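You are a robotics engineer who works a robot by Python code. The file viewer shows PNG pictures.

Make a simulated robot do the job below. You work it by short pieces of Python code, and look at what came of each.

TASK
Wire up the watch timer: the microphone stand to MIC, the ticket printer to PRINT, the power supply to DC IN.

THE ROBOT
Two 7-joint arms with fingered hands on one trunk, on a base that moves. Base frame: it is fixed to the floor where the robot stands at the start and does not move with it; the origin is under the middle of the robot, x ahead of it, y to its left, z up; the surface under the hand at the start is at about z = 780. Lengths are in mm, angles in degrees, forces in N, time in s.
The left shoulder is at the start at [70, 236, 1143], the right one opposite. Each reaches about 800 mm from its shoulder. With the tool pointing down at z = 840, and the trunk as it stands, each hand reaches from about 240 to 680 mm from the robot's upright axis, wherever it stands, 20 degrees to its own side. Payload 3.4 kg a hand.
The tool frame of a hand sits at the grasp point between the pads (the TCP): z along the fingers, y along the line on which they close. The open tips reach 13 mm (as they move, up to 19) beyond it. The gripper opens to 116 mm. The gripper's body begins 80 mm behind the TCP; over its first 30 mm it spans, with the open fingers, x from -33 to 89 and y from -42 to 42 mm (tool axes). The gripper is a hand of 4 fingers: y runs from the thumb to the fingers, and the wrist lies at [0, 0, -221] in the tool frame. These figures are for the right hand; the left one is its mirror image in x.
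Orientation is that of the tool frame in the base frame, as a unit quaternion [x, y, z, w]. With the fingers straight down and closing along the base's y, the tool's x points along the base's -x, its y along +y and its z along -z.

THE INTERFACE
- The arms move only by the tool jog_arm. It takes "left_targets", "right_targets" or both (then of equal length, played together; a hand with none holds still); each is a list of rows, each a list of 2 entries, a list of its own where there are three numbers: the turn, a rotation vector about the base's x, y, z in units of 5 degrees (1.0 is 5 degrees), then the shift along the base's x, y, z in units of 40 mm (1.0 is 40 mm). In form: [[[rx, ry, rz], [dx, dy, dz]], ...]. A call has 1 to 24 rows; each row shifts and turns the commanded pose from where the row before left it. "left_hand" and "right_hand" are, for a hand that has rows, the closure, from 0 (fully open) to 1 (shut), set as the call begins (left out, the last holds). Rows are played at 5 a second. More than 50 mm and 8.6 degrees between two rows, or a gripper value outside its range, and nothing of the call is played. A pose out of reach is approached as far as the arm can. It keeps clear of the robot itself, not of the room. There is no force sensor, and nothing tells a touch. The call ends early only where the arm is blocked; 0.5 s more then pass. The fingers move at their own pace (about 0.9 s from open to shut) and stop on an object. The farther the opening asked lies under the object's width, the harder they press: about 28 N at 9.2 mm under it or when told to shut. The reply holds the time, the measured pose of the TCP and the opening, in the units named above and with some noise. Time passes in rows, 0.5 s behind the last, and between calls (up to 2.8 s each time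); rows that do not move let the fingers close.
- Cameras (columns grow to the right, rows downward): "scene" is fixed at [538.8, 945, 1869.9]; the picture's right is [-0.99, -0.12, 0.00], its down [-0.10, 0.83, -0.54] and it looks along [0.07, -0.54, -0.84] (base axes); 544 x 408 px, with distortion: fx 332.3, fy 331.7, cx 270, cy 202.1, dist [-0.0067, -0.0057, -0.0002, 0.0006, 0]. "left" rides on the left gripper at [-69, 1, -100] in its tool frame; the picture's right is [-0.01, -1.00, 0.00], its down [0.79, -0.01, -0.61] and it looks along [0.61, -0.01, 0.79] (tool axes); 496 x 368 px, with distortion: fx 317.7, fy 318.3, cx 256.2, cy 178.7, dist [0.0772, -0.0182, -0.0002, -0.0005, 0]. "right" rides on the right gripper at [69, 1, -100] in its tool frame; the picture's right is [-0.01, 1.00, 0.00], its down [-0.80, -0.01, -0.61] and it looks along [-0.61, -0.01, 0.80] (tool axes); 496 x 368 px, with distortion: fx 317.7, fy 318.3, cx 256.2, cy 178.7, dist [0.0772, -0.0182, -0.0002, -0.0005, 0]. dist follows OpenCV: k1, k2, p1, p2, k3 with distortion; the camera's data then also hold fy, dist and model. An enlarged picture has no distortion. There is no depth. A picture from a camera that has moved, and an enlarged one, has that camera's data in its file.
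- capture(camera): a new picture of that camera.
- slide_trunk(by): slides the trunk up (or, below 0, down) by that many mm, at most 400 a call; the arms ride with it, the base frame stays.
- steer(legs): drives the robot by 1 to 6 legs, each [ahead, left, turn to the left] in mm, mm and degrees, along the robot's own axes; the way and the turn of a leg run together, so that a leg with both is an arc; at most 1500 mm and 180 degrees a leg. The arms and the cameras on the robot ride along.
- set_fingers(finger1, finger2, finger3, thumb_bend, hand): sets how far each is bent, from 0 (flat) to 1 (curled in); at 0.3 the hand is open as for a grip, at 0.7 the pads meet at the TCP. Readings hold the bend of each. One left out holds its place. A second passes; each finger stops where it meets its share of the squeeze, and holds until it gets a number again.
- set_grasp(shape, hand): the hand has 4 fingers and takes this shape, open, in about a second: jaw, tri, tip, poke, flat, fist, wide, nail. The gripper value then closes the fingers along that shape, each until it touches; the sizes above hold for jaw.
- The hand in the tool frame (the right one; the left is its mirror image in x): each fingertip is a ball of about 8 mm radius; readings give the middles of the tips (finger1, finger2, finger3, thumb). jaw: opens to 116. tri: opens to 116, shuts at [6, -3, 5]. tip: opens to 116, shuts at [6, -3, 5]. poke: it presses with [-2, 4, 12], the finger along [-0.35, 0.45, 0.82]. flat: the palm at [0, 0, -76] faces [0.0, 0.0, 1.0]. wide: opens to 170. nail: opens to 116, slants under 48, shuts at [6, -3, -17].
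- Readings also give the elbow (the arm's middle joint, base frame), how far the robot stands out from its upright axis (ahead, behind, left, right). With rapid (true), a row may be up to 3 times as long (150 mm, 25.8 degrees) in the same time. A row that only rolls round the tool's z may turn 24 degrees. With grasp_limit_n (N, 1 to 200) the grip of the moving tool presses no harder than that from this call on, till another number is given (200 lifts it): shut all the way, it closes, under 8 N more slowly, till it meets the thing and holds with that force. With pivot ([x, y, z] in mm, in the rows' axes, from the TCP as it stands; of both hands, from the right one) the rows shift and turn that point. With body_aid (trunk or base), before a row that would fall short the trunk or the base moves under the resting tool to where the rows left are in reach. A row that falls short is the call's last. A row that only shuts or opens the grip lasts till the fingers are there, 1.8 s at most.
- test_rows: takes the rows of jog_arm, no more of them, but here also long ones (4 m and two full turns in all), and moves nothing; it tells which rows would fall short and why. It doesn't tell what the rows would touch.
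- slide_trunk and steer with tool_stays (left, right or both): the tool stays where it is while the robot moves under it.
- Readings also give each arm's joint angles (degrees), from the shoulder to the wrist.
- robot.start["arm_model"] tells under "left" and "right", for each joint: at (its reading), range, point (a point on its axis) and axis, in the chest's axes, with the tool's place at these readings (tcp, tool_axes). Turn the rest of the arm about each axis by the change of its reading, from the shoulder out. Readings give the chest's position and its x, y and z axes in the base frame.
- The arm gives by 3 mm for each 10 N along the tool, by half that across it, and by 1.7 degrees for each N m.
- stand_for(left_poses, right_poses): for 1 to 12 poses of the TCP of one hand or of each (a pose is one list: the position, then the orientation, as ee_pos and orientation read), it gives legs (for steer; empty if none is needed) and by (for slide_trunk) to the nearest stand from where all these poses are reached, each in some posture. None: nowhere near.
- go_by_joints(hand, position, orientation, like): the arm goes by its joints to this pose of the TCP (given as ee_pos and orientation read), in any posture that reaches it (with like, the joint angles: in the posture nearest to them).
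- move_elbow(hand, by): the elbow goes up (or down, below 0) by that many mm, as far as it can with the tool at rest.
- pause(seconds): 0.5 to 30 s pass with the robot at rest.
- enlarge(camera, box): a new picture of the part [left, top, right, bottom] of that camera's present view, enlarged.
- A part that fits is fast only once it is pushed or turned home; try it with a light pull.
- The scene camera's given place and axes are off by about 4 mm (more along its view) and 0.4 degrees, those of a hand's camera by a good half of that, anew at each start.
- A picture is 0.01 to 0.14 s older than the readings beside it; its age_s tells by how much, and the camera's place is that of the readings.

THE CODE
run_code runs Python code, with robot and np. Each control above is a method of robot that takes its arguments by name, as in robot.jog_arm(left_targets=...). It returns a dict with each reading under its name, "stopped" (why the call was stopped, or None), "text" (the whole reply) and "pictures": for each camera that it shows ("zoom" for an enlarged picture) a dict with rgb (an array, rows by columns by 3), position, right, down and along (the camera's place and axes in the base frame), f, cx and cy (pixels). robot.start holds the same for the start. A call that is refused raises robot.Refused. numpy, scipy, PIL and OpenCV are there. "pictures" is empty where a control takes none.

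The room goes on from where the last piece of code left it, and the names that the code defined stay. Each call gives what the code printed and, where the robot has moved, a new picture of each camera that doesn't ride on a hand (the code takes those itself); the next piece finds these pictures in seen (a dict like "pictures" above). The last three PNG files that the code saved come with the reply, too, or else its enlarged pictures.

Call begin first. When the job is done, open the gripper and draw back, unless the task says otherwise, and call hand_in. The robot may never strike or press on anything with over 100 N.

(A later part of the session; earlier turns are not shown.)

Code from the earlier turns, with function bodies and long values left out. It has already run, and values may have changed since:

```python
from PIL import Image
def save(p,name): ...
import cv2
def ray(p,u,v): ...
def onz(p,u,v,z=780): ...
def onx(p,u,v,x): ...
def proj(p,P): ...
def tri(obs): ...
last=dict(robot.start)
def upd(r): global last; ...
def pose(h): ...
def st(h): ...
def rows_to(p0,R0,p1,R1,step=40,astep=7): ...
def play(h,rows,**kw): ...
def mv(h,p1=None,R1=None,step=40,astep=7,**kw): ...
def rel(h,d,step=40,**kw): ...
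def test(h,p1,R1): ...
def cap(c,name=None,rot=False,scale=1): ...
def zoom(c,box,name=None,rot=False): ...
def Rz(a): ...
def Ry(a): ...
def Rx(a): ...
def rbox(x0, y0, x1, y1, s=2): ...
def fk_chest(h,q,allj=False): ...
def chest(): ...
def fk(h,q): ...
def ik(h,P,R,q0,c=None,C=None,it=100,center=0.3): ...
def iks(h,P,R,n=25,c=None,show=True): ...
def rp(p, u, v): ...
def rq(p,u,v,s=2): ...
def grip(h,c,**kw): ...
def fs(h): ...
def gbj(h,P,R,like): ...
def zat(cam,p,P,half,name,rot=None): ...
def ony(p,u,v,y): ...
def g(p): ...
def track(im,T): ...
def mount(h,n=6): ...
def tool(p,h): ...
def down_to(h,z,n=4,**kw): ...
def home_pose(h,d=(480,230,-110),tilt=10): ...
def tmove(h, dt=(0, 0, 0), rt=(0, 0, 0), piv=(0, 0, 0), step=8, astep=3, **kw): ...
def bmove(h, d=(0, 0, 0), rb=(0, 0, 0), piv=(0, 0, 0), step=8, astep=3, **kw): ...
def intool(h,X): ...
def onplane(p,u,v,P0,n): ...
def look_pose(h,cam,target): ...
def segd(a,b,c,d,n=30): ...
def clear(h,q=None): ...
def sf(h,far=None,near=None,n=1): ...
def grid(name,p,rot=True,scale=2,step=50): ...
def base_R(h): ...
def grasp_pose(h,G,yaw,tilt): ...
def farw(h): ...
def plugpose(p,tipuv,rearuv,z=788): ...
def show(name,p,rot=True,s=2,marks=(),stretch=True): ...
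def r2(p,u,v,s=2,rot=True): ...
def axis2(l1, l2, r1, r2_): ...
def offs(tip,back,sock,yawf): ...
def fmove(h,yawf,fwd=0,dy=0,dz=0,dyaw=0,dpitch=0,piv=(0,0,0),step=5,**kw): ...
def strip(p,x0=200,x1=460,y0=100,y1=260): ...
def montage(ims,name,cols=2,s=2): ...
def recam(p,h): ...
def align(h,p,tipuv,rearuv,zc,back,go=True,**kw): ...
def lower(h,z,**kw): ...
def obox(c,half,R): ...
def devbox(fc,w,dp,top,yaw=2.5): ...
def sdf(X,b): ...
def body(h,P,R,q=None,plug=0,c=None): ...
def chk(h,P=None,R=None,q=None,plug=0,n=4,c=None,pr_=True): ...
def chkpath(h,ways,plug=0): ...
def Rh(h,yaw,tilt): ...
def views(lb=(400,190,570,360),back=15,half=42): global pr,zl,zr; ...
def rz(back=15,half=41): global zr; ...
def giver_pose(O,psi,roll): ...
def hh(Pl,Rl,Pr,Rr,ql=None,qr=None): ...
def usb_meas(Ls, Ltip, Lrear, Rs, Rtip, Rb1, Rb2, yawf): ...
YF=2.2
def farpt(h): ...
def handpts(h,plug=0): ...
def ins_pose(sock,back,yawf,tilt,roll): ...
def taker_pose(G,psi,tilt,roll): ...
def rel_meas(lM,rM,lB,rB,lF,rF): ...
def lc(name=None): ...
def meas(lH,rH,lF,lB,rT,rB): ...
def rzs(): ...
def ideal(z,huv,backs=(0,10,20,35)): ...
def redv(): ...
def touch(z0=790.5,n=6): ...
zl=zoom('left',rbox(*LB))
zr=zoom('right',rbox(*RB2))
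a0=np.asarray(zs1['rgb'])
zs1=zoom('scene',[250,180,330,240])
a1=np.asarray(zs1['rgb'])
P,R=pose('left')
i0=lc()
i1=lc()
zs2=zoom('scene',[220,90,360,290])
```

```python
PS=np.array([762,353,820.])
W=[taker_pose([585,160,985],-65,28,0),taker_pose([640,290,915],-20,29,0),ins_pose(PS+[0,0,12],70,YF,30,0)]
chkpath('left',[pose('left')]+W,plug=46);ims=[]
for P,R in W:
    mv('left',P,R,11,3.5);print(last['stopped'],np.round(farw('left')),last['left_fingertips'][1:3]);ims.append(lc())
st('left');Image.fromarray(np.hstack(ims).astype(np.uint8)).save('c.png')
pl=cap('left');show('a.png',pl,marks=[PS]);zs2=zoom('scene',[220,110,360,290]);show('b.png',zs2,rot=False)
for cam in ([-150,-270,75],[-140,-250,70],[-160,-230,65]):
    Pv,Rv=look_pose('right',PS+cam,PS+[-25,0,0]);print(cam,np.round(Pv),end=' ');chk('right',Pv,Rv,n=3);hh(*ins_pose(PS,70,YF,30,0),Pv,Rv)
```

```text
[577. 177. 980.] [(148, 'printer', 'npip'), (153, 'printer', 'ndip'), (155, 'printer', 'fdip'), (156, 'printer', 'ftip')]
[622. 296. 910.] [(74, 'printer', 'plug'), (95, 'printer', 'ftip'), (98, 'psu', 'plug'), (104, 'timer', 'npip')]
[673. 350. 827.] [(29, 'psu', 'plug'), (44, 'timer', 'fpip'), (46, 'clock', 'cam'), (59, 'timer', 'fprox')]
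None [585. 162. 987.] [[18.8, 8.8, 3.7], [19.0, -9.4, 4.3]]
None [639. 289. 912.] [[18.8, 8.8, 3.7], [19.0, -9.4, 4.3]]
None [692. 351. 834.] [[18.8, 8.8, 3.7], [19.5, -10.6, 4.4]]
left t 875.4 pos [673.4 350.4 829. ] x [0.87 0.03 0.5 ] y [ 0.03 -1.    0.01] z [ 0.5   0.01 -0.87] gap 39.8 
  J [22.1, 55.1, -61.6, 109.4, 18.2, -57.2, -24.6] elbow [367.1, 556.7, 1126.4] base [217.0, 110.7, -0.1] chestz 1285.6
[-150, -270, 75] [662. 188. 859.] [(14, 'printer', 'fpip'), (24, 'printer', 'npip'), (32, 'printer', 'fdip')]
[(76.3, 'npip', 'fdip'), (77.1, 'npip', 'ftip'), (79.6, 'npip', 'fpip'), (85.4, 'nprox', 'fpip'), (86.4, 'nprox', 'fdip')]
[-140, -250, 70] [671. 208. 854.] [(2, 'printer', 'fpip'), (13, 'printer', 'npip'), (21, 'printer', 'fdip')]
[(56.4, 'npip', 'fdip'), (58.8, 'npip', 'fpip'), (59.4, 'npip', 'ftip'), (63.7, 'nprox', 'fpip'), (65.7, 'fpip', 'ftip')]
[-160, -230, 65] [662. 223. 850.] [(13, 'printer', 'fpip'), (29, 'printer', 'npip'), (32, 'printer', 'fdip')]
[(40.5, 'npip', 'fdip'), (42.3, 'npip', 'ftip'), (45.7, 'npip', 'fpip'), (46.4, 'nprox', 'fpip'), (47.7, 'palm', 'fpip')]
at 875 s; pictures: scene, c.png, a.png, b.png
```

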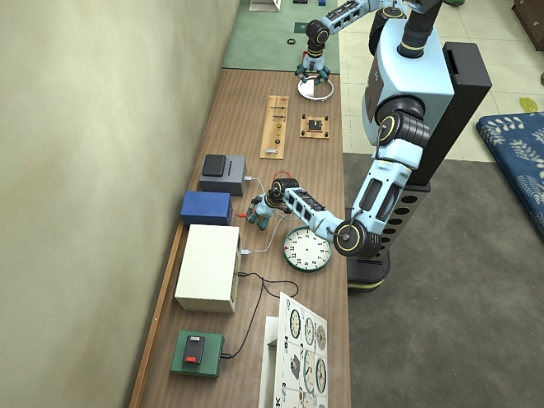

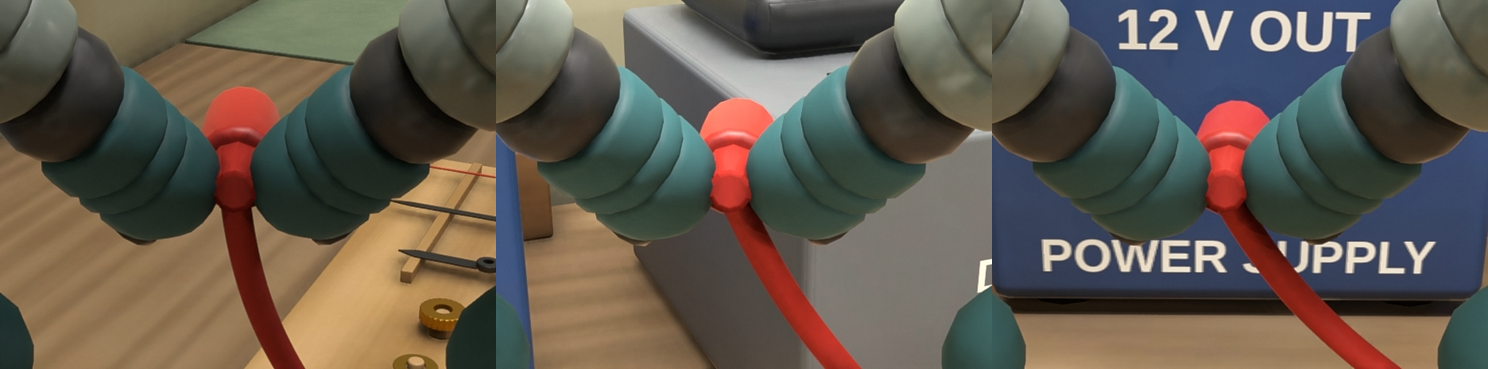

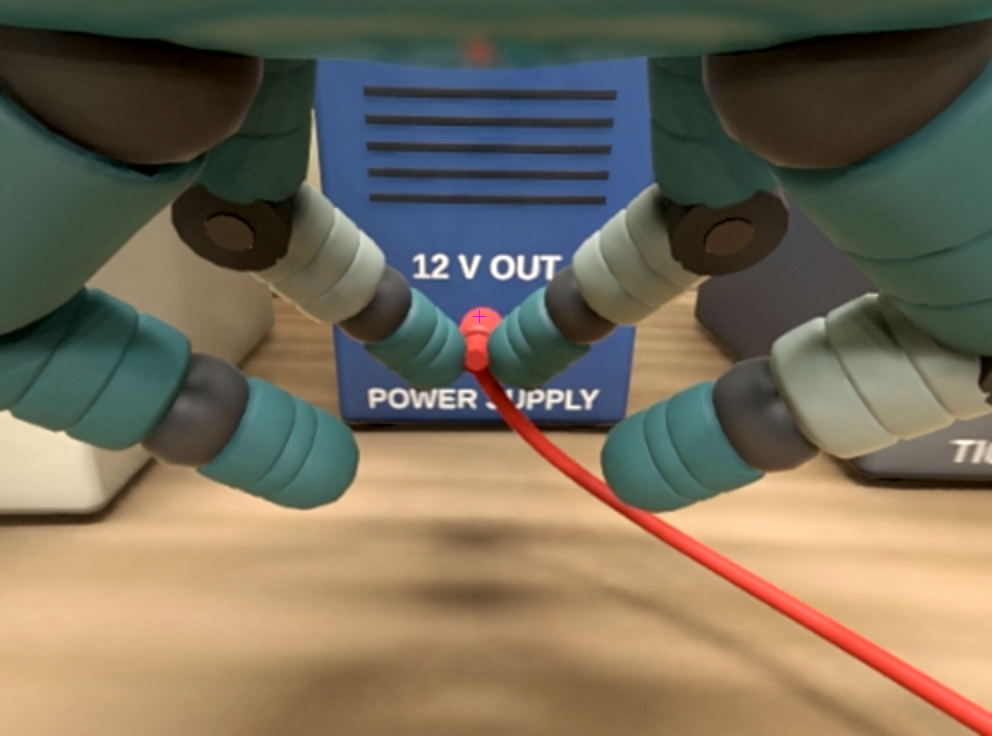

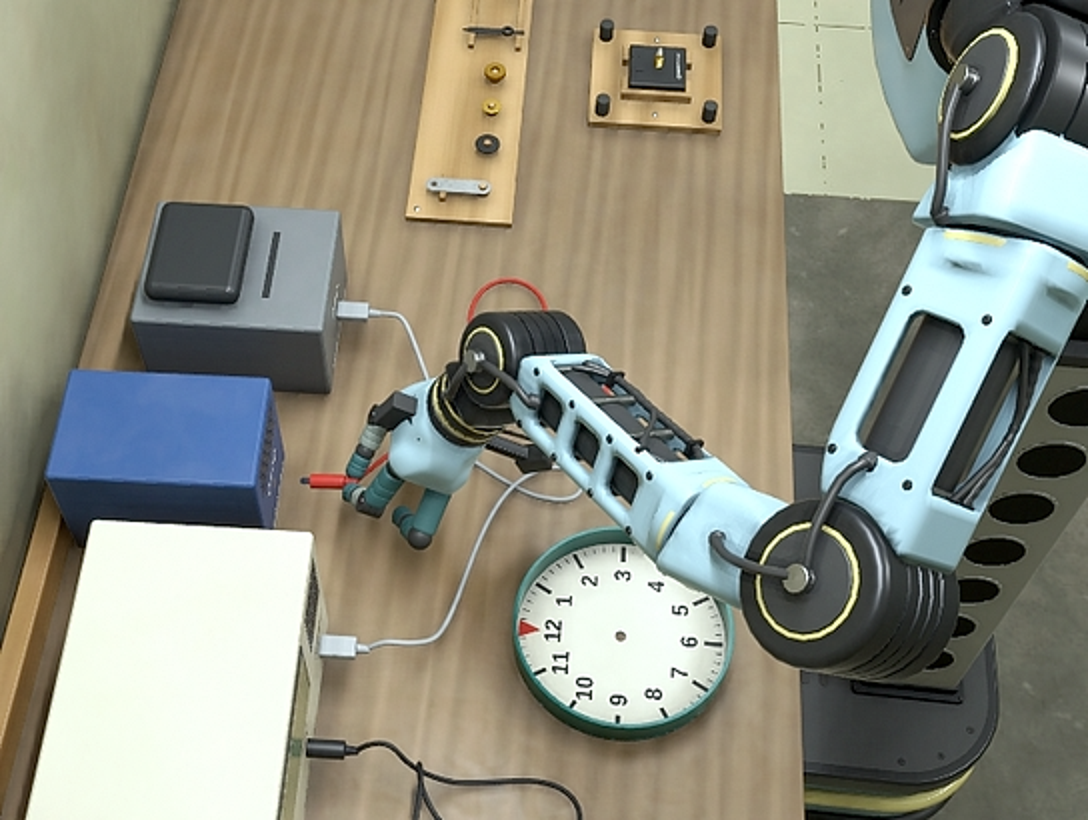

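```python
Pv,Rv=look_pose('right',PS+[-158,-278,76],PS+[-25,0,0]);chk('right',Pv,Rv,n=3);hh(*pose('left'),Pv,Rv,last['left_joint angles'])
Pm=Pv+[-30,-90,70];test('right',Pm,Rv);chkpath('right',[pose('right'),(Pm,Rv),(Pv,Rv)])
mv('right',Pm,Rv,40,8,right_hand=0.62);mv('right',Pv,Rv,20,5);st('right')
fmove('left',YF,fwd=8,dz=-12,dpitch=5,piv=farpt('left'),step=5);print(farw('left'))
sk=PS.copy();pr=cap('right');show('c.png',pr,marks=[PS]);LV=(385,215,585,420);views(lb=LV,back=28,half=42)
```

```text
[(21, 'printer', 'fpip'), (32, 'printer', 'npip'), (39, 'printer', 'fdip')]
[(79.5, 'npip', 'fdip'), (80.4, 'npip', 'ftip'), (82.3, 'npip', 'fpip'), (90.9, 'nprox', 'fpip'), (92.4, 'nprox', 'fdip')]
every row is in reach
right fingertips at the last pose, as now bent (base frame): [[593.0, 77.0, 931.0], [606.0, 103.0, 956.0], [649.0, 83.0, 955.0], [636.0, 56.0, 932.0]]
[625.  90. 931.] [(104, 'printer', 'fpip'), (106, 'printer', 'fdip'), (111, 'printer', 'ftip'), (111, 'printer', 'npip')]
[655. 180. 861.] [(21, 'printer', 'fpip'), (32, 'printer', 'npip'), (39, 'printer', 'fdip'), (44, 'printer', 'fprox')]
right t 880.5 pos [652.2 182.5 861.6] x [-0.34 -0.71 -0.62] y [-0.9   0.43 -0.01] z [ 0.27  0.56 -0.78] gap 43.8 
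  J [63.4, 24.3, -105.2, 95.1, 42.4, -31.9, -61.7] elbow [517.0, -212.5, 1161.4] base [217.0, 110.7, -0.1] chestz 1284.8
[700.26 353.33 822.92]
at 882 s; pictures: scene, c.png, a.png, b.png
```

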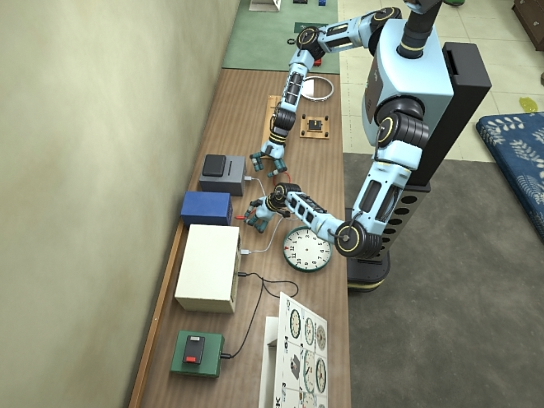

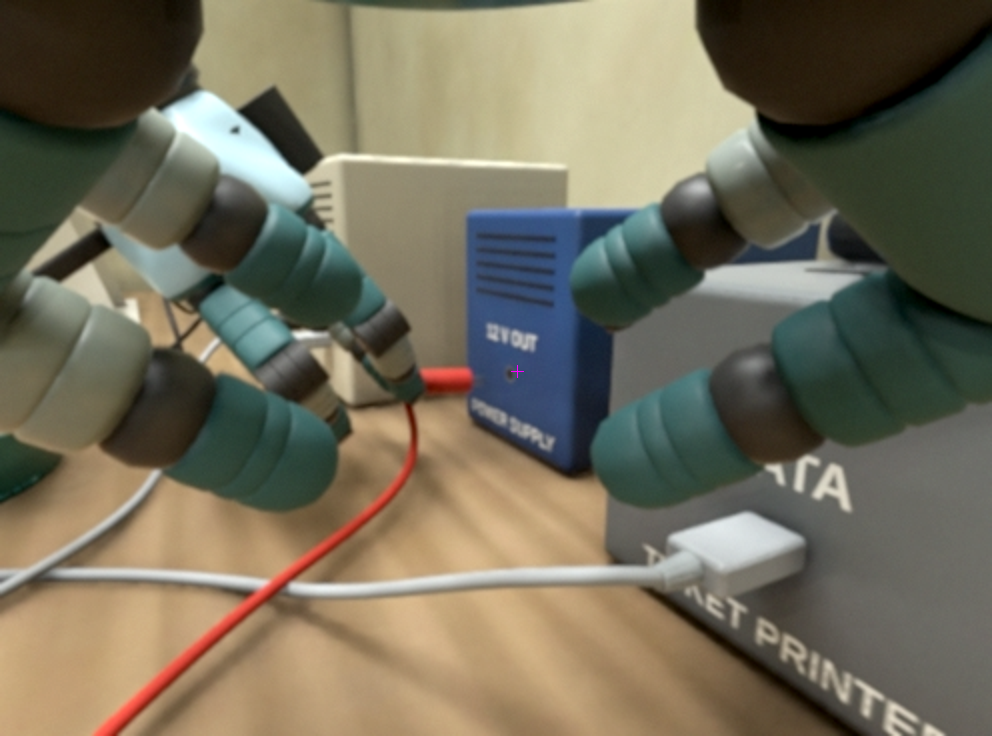

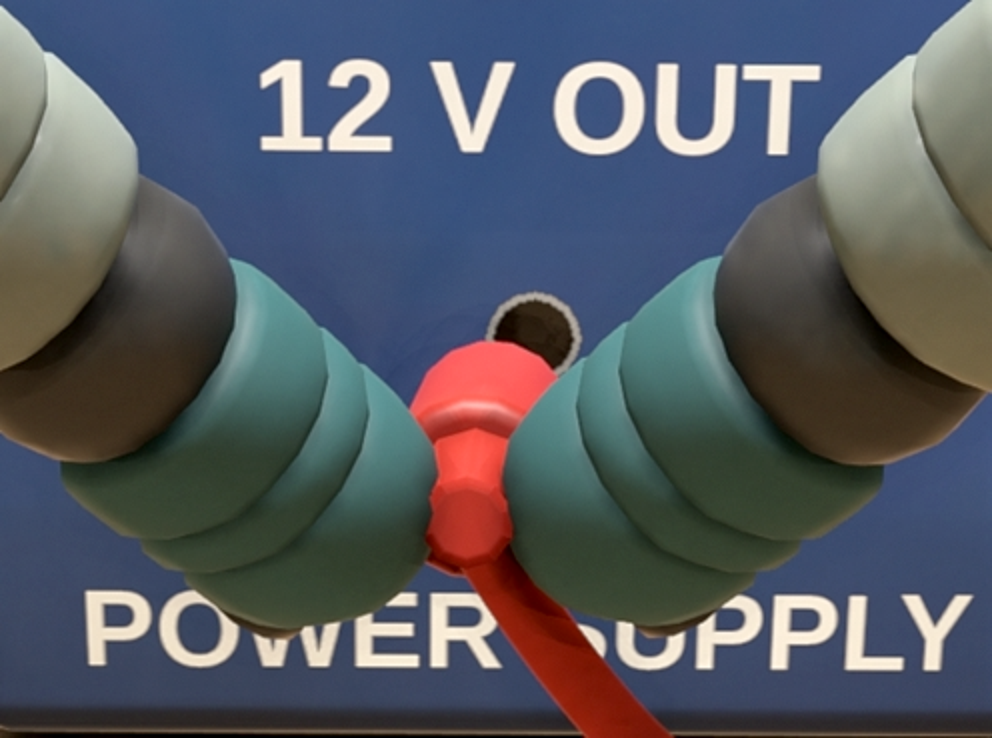

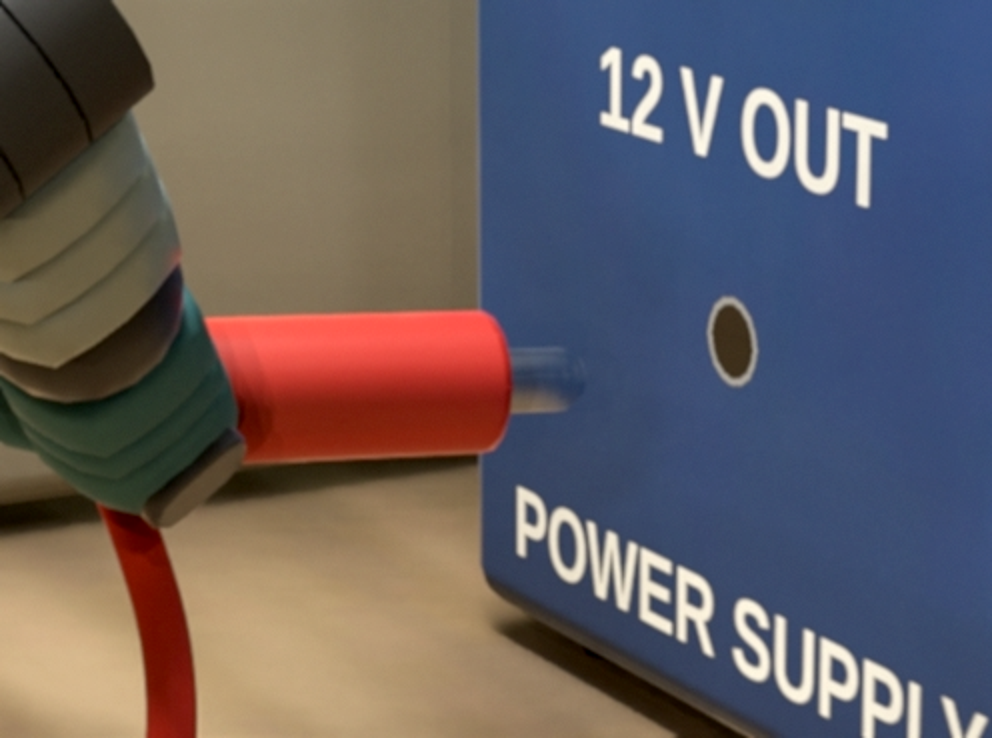

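```python
o_,A,B,Hh=meas((533,339),(733,341),(489,419),(469,524),(580,378),(240,389))
```

```text
hole [755.81 350.36 819.97] [0.68, 0.68]
tip [742.29 353.03 816.87] tool [49.97  1.94 33.7 ]
{'gap': 13.27, 'dy': -3.29, 'dz': 2.45, 'yaw': -1.38, 'pitch': -4.84}
at 882 s; pictures: none, as the robot has not moved
```

```python
X1,_=tri([r2(zl,262,152),r2(zr,600,125)]);X2,_=tri([r2(zl,820,66),r2(zr,887,124)]);X3,_=tri([r2(zl,89,664),r2(zr,518,556)]);X4,_=tri([r2(zl,823,596),r2(zr,946,669)])
print(X1,X2,X3,X4,np.degrees(np.arctan2(X2[0]-X1[0],X1[1]-X2[1])),np.degrees(np.arctan2(X4[0]-X3[0],X3[1]-X4[1])))
tipT=intool('left',A)
fmove('left',YF,fwd=8.5,dy=-3.3,dz=2.9,dyaw=1.2,dpitch=3,piv=tipT,step=3);chk('left',n=3);print(farw('left'));fs('left')
views(lb=LV,back=28,half=42)
```

```text
[753.93 372.04 835.23] [757.29 328.16 842.22] [753.11 387.45 791.31] [762.16 325.05 796.72] 4.382352510141934 8.252724016923953
[(25, 'clock', 'cam'), (42, 'timer', 'fpip'), (44, 'psu', 'ftip')]
[709.61 348.26 823.35]
left fingers gap 39.8 bend [0.59, 0.7, 0.69, 0.48] tips [[-18.8, 26.4, -13.9], [18.8, 8.8, 3.7], [19.5, -10.6, 4.4], [-18.9, -26.4, -14.3]]
at 884 s; pictures: scene, a.png, b.png
```

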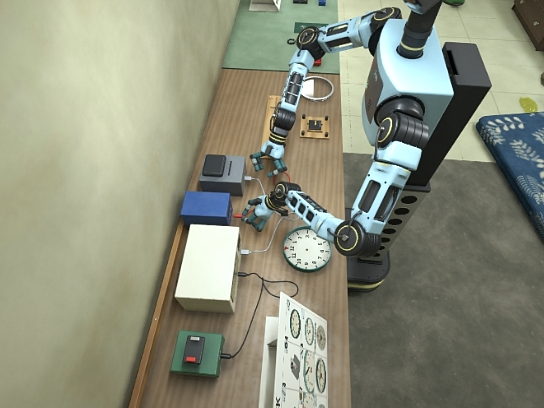

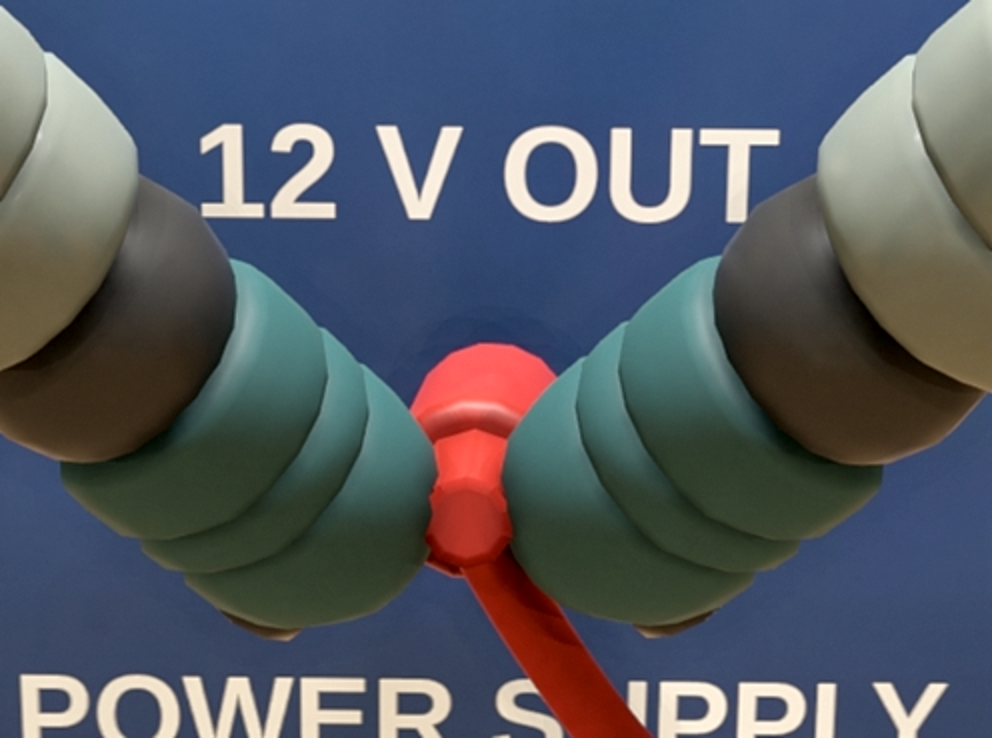

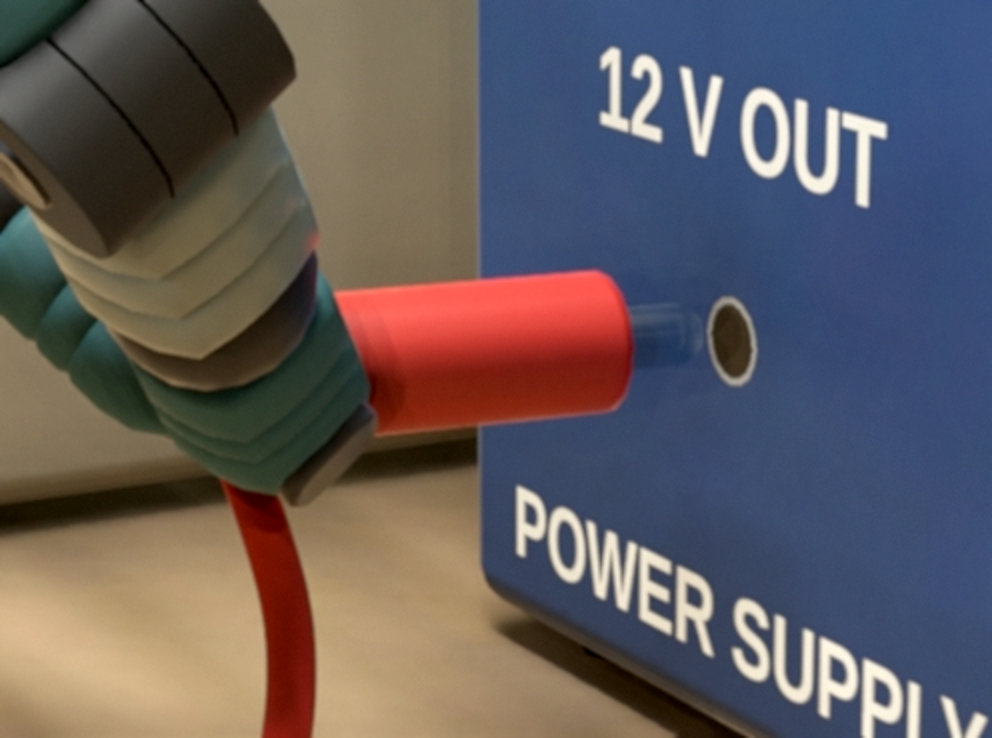

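```python
REF=np.float32([[262,152],[820,66],[89,590],[972,596]])
def hole_from(pts,ref=REF,h=(533,339)):
    Hm=cv2.getPerspectiveTransform(ref,np.float32(pts));return tuple(cv2.perspectiveTransform(np.float32([[h]]),Hm)[0,0])
hl=hole_from([[203,217],[779,130],[22,675],[948,683]]);print(hl)
o_,A,B,Hh=meas(hl,(733,341),(489,421),(469,524),(703,334),(370,360))
def sy(p,a,b,z):
    A_=onz(*r2(p,*a,rot=False),z);B_=onz(*r2(p,*b,rot=False),z);d=B_-A_;return np.round(A_),np.round(B_),round(np.degrees(np.arctan2(d[1],d[0])),1)
print(sy(zs2,(268,378),(73,370),892),sy(zs2,(256,499),(49,483),892),sy(zs2,(270,380),(258,497),892),sy(zs2,(311,533),(93,521),932))
```

```text
(np.float32(485.47992), np.float32(411.87393))
hole [756.33 351.24 819.66] [0.77, 0.77]
tip [752.84 350.38 820.04] tool [50.98  0.41 34.04]
{'gap': 3.39, 'dy': 0.59, 'dz': -1.14, 'yaw': -0.12, 'pitch': -2.53}
(array([764., 298., 892.]), array([918., 309., 892.]), np.float64(4.1)) (array([752., 406., 892.]), array([909., 412., 892.]), np.float64(1.8)) (array([762., 299., 892.]), array([751., 405., 892.]), np.float64(95.8)) (array([700., 451., 932.]), array([855., 460., 932.]), np.float64(3.3))
at 884 s; pictures: none, as the robot has not moved
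```

```python
YP=3.6;tipT=intool('left',A)
fmove('left',YP,fwd=2.0,dy=0.6,dz=-1.1,dyaw=1.2,dpitch=1.0,piv=tipT,step=3);print(farw('left'))
views(lb=LV,back=28,half=42)
```

```text
[711.74 346.23 821.36]
at 885 s; pictures: scene, a.png, b.png
```

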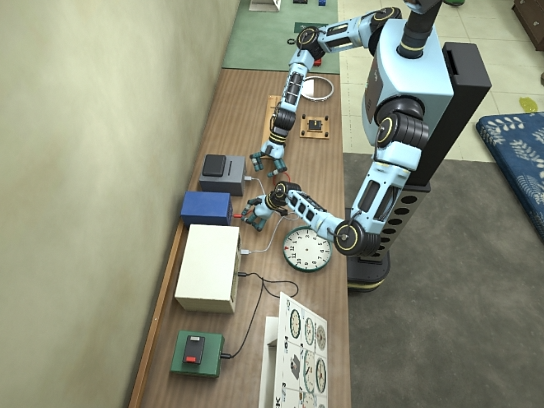

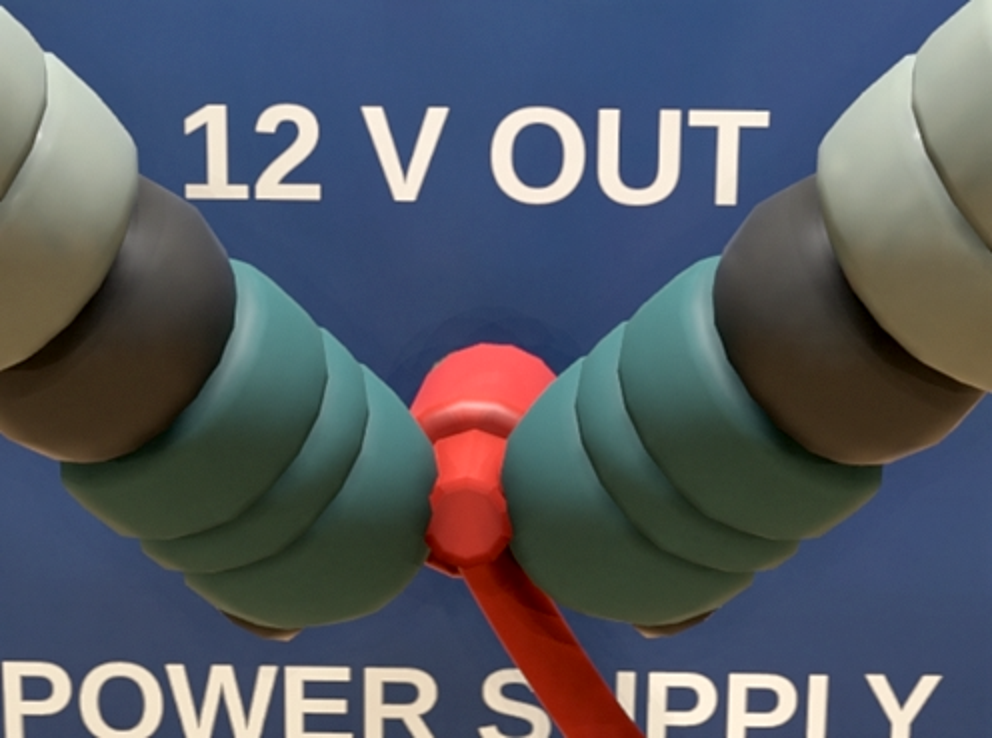

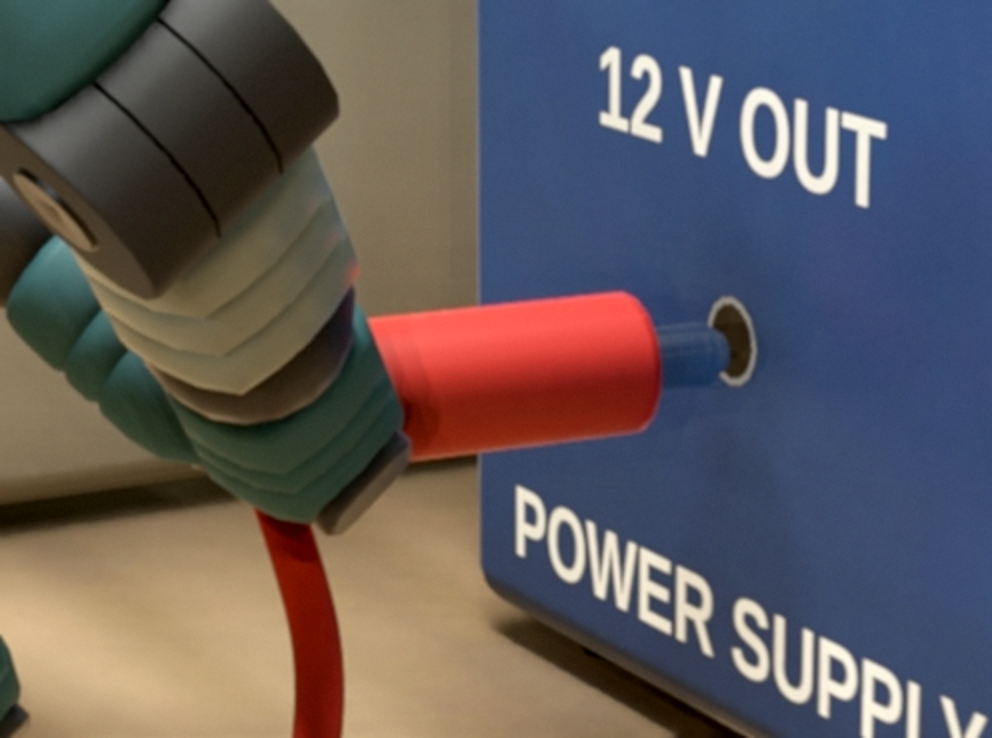

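```python
YF0=YF;YF=YP
hl=hole_from([[186,197],[769,112],[6,661],[941,675]]);print(hl)
o_,A,B,Hh=meas(hl,(733,341),(489,421),(469,524),(728,353),(400,387))
fmove('left',YP,fwd=0.3,dy=o_['dy'],dz=o_['dz']+0.5,step=3);print(farw('left'))
views(lb=LV,back=28,half=42)
```

```text
(np.float32(472.841), np.float32(397.0293))
hole [756.47 351.38 819.61] [0.76, 0.76]
tip [755.   349.64 818.3 ] tool [50.7   0.07 34.5 ]
{'gap': 1.46, 'dy': 1.5, 'dz': 0.57, 'yaw': -0.48, 'pitch': -1.67}
[710.84 348.43 821.06]
at 885 s; pictures: scene, a.png, b.png
```

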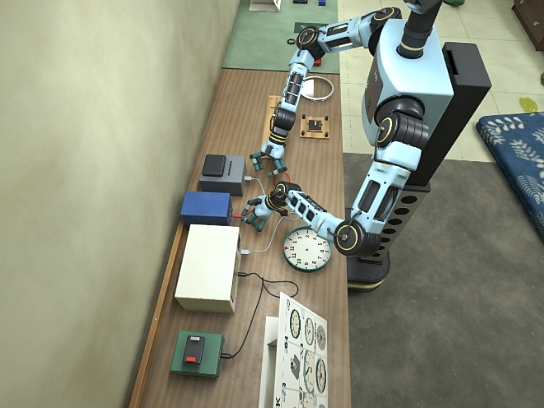

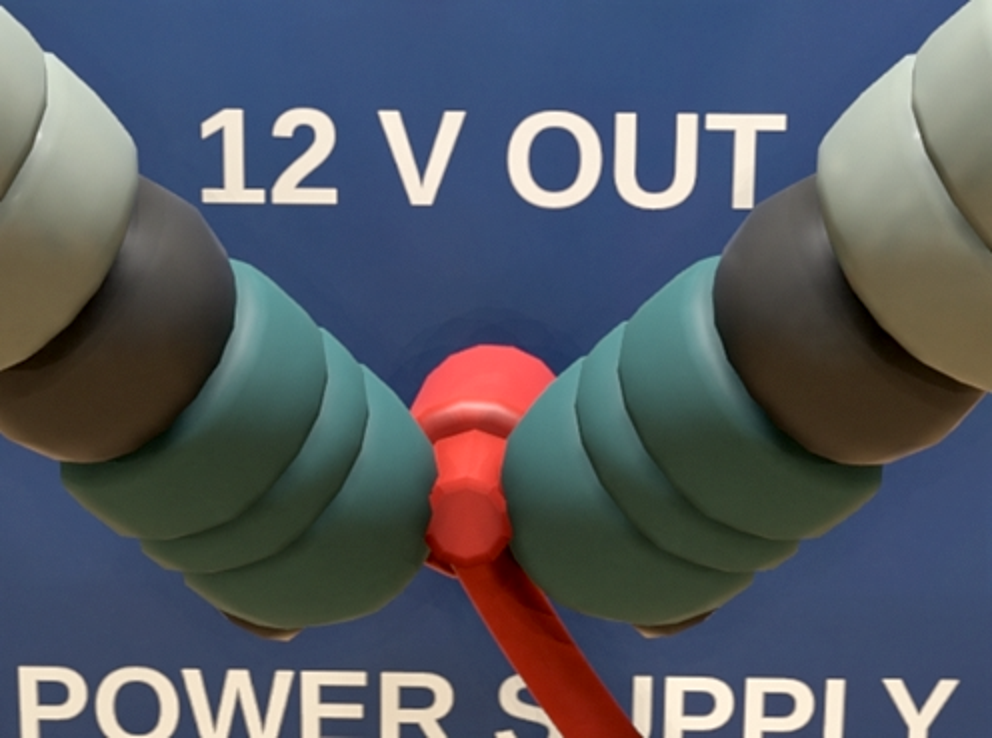

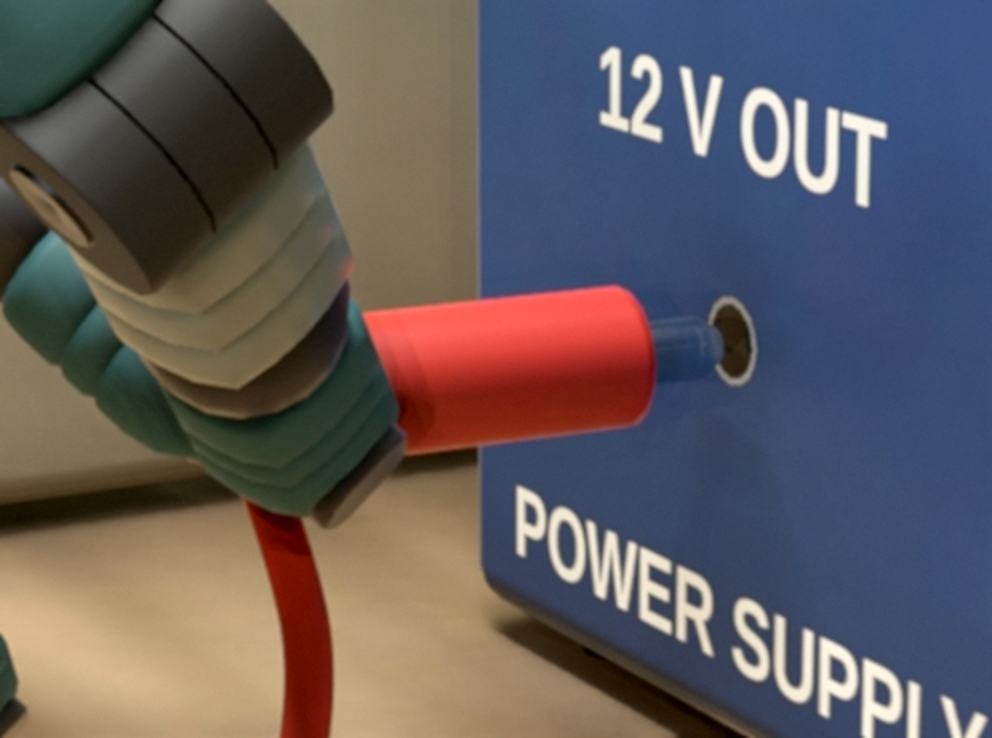

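```python
def rzs(): return np.asarray(rz(28,42)['rgb'])[::-1,::-1][100:290,120:420]
def stack(ims,name='b.png'): 
    a=np.vstack(ims);Image.fromarray(a.astype(np.uint8)).resize((a.shape[1]*3,a.shape[0]*3),Image.BICUBIC).save(name)
ims=[]
for k in range(2):
    fmove('left',YP,fwd=2.2,dy=0.15,dz=0.15,step=3);ims.append(rzs());print(farw('left'))
stack(ims);zl=zoom('left',rbox(*LV));show('a.png',zl);fs('left')
```

```text
[713.34 348.93 822.06]
[716.24 350.33 822.36]
left fingers gap 39.8 bend [0.59, 0.7, 0.69, 0.48] tips [[-18.8, 26.4, -13.9], [19.3, 8.0, 2.2], [19.1, -9.6, 3.7], [-18.9, -26.4, -14.3]]
at 887 s; pictures: scene, b.png, a.png
```

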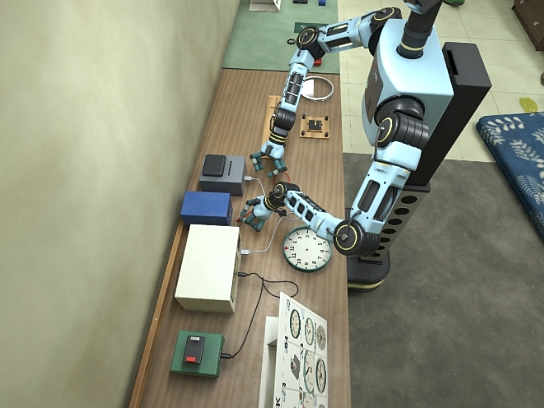

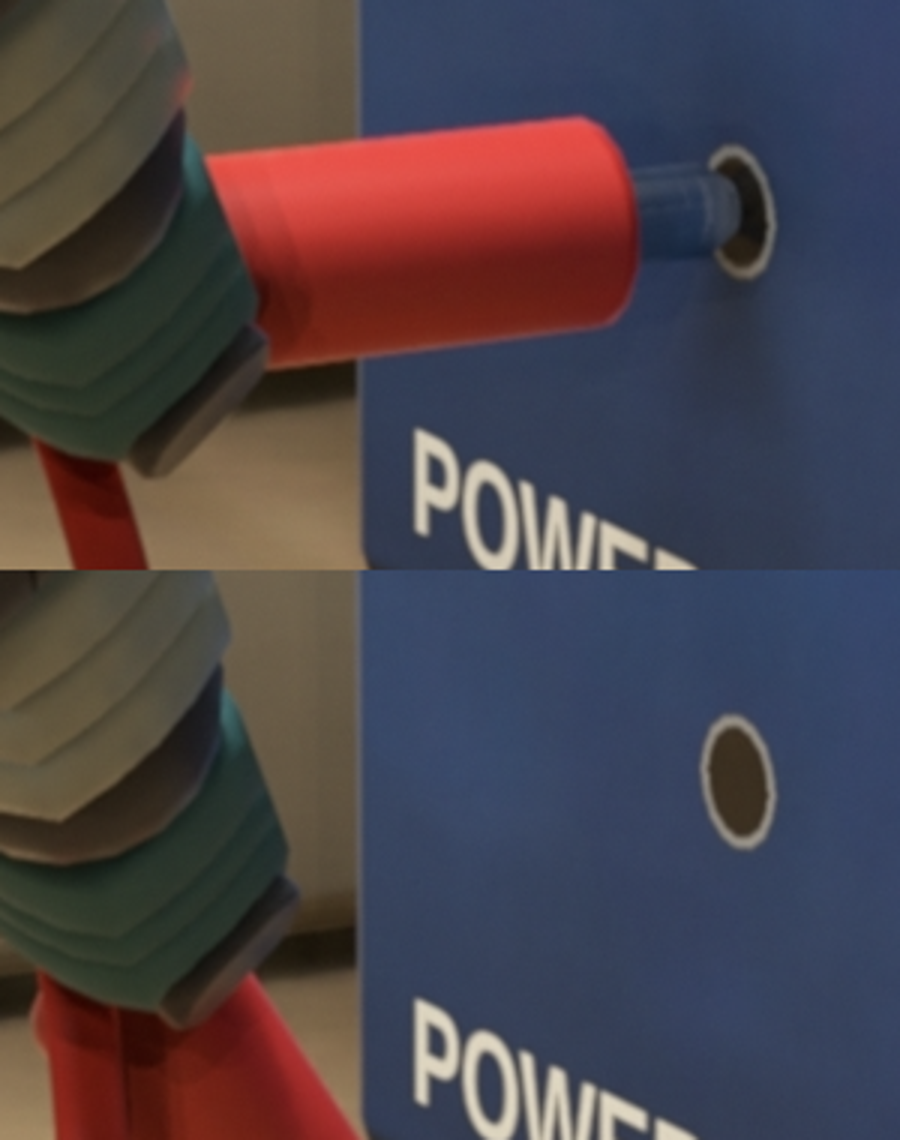

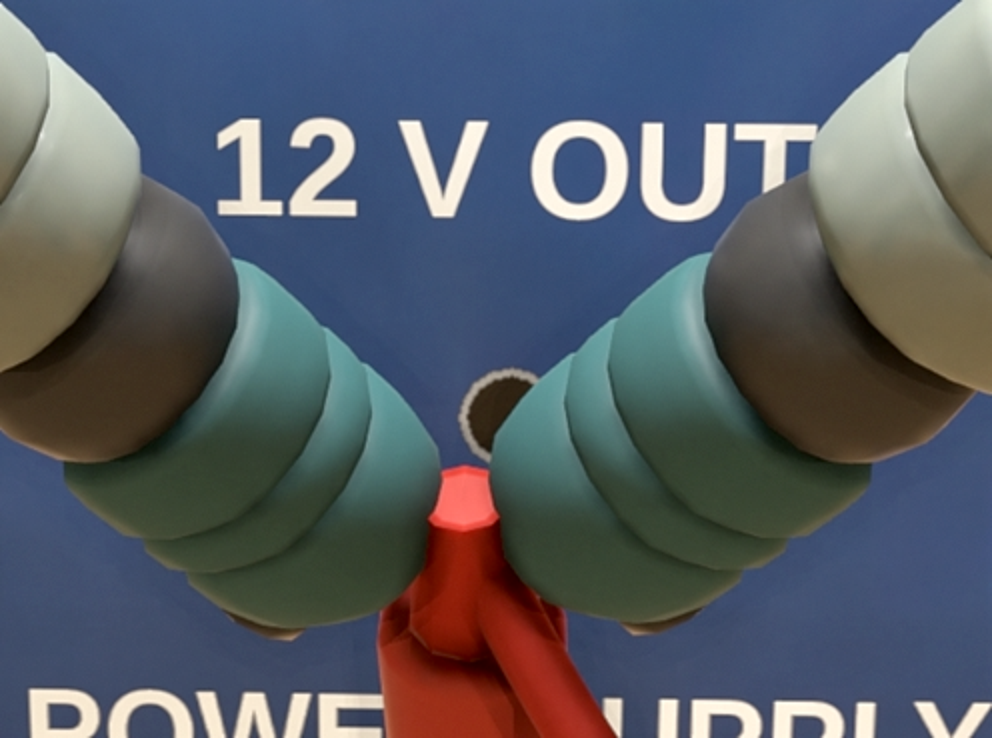

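```python
z=zat('right',pr,farw('left')+[5,0,-15],55,None);show('b.png',z);pl=cap('left');show('a.png',pl)
```

```text
at 887 s; pictures: b.png, a.png
```

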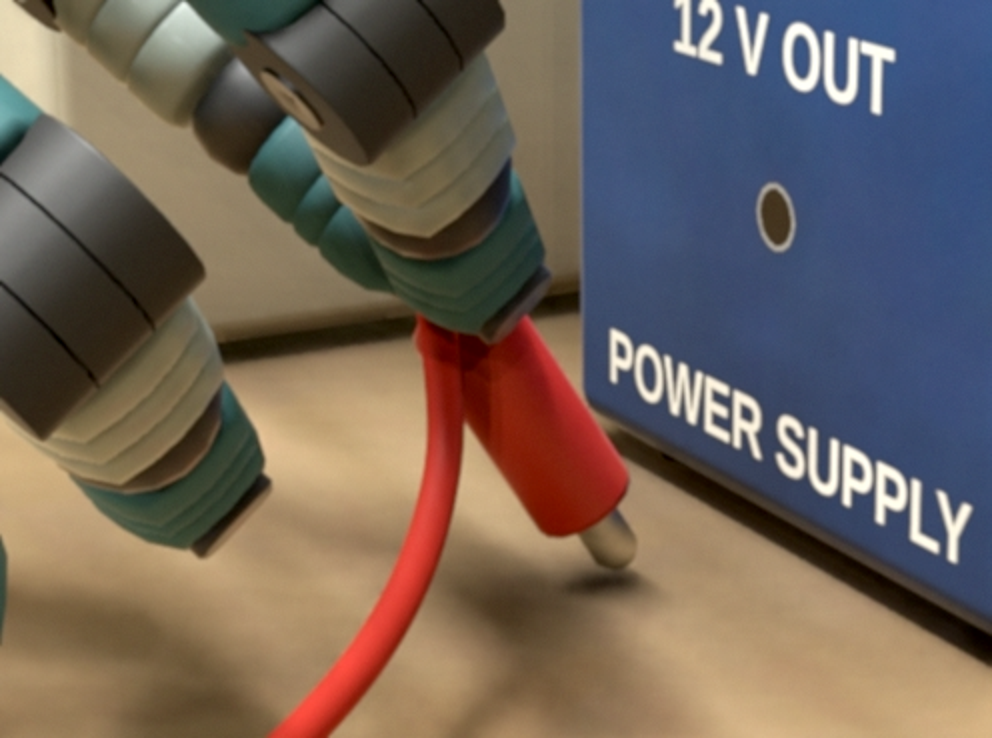

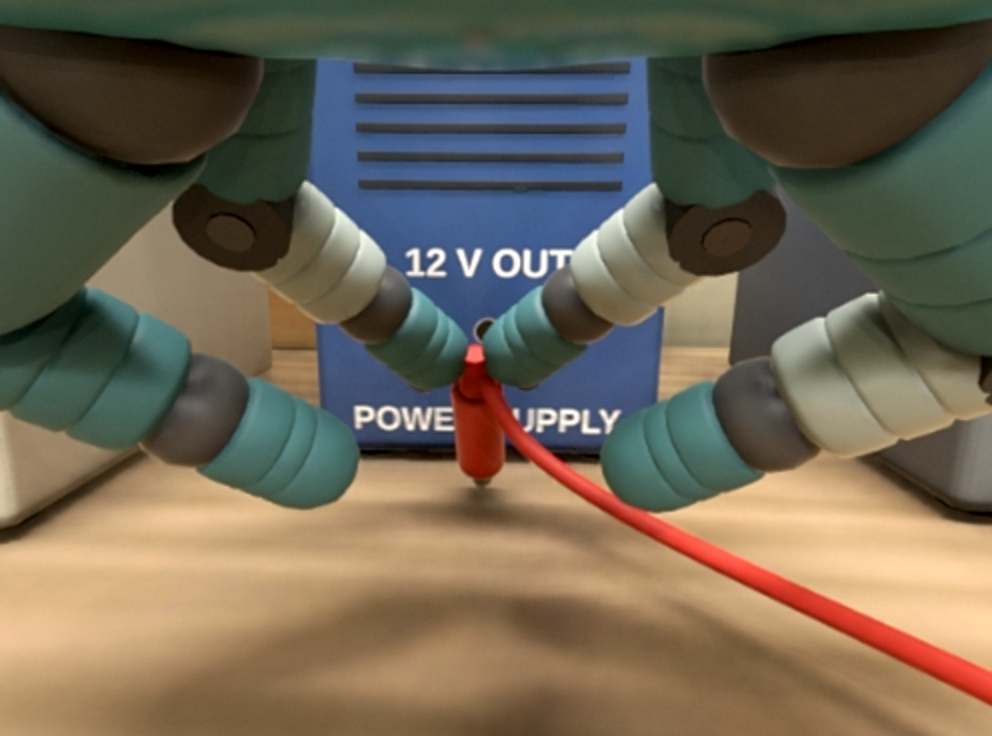

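```python
W=[taker_pose([690,348,825],-5,33,0),taker_pose([645,335,825],-62,24,0)]
chkpath('left',[pose('left')]+W);hh(*W[1],*pose('right'))
for P,R in W: mv('left',P,R,7,3.5);print(np.round(farw('left')),last['left_fingertips'][1:3])
pl=cap('left');show('a.png',pl);pr=cap('right');show('b.png',pr)
```

```text
[672. 350. 819.] [(26, 'clock', 'cam'), (37, 'psu', 'ftip'), (39, 'timer', 'fpip'), (45, 'timer', 'npip')]
[636. 352. 822.] [(26, 'timer', 'npip'), (29, 'clock', 'npip'), (32, 'clock', 'cam'), (37, 'clock', 'ndip')]
[(108.7, 'fpip', 'fpip'), (116.4, 'fpip', 'fdip'), (118.3, 'fprox', 'fpip'), (121.5, 'fdip', 'fpip'), (123.9, 'fdip', 'fdip')]
[688. 347. 825.] [[19.3, 8.0, 2.2], [19.1, -9.6, 3.7]]
[645. 337. 825.] [[19.4, 6.5, 3.0], [19.1, -9.6, 3.7]]
at 892 s; pictures: scene, a.png, b.png
```

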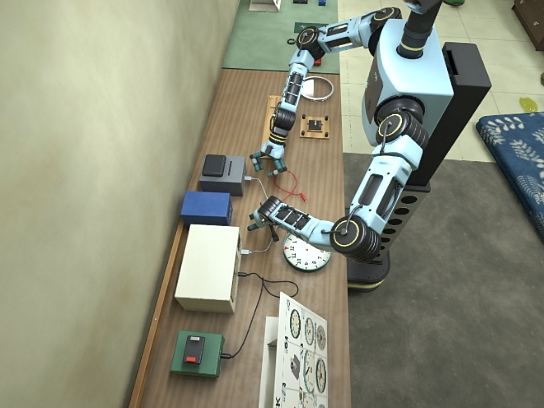

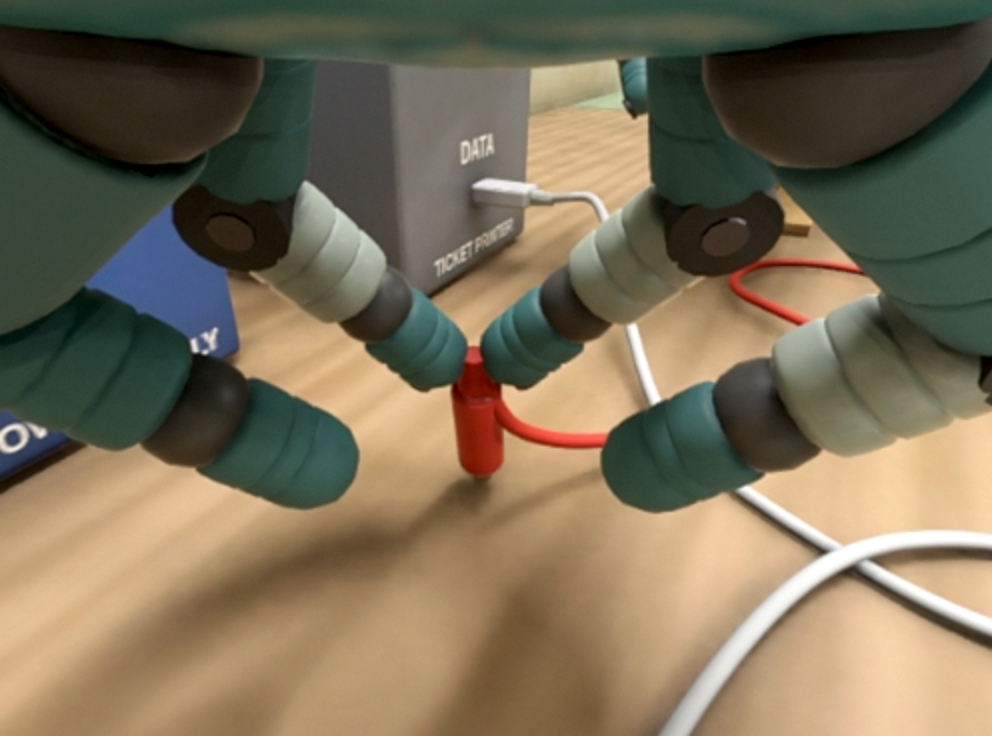

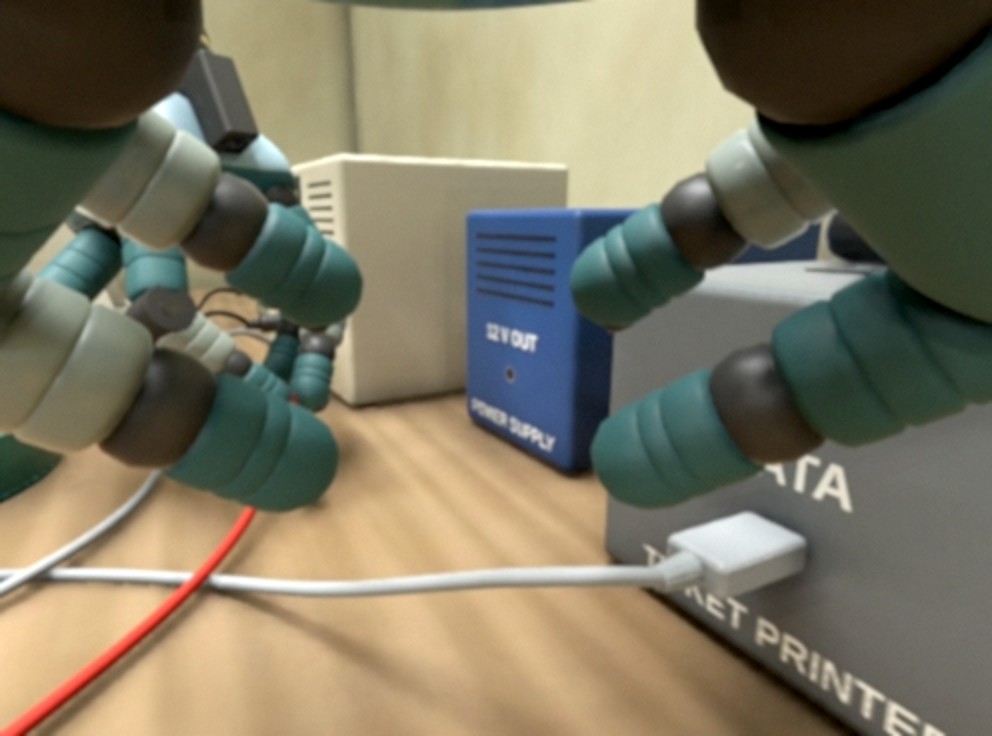

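```python
u=Rz(-62).apply([1,0,0])
rel('left',list(np.array([4,0,-10])-3*u),step=4);rel('left',list(np.array([3,0,-14])-7*u),step=4);print(farw('left'))
pl=cap('left');show('c.png',pl)
sf('left',far=0.62);rel('left',list(np.array([0,0,25])-8*u),step=6)
pl=cap('left');show('a.png',pl);zs2=zoom('scene',[225,165,325,255]);show('b.png',zs2,rot=False)
```

```text
[648.45 345.54 799.93]
at 897 s; pictures: scene, c.png, a.png, b.png
```

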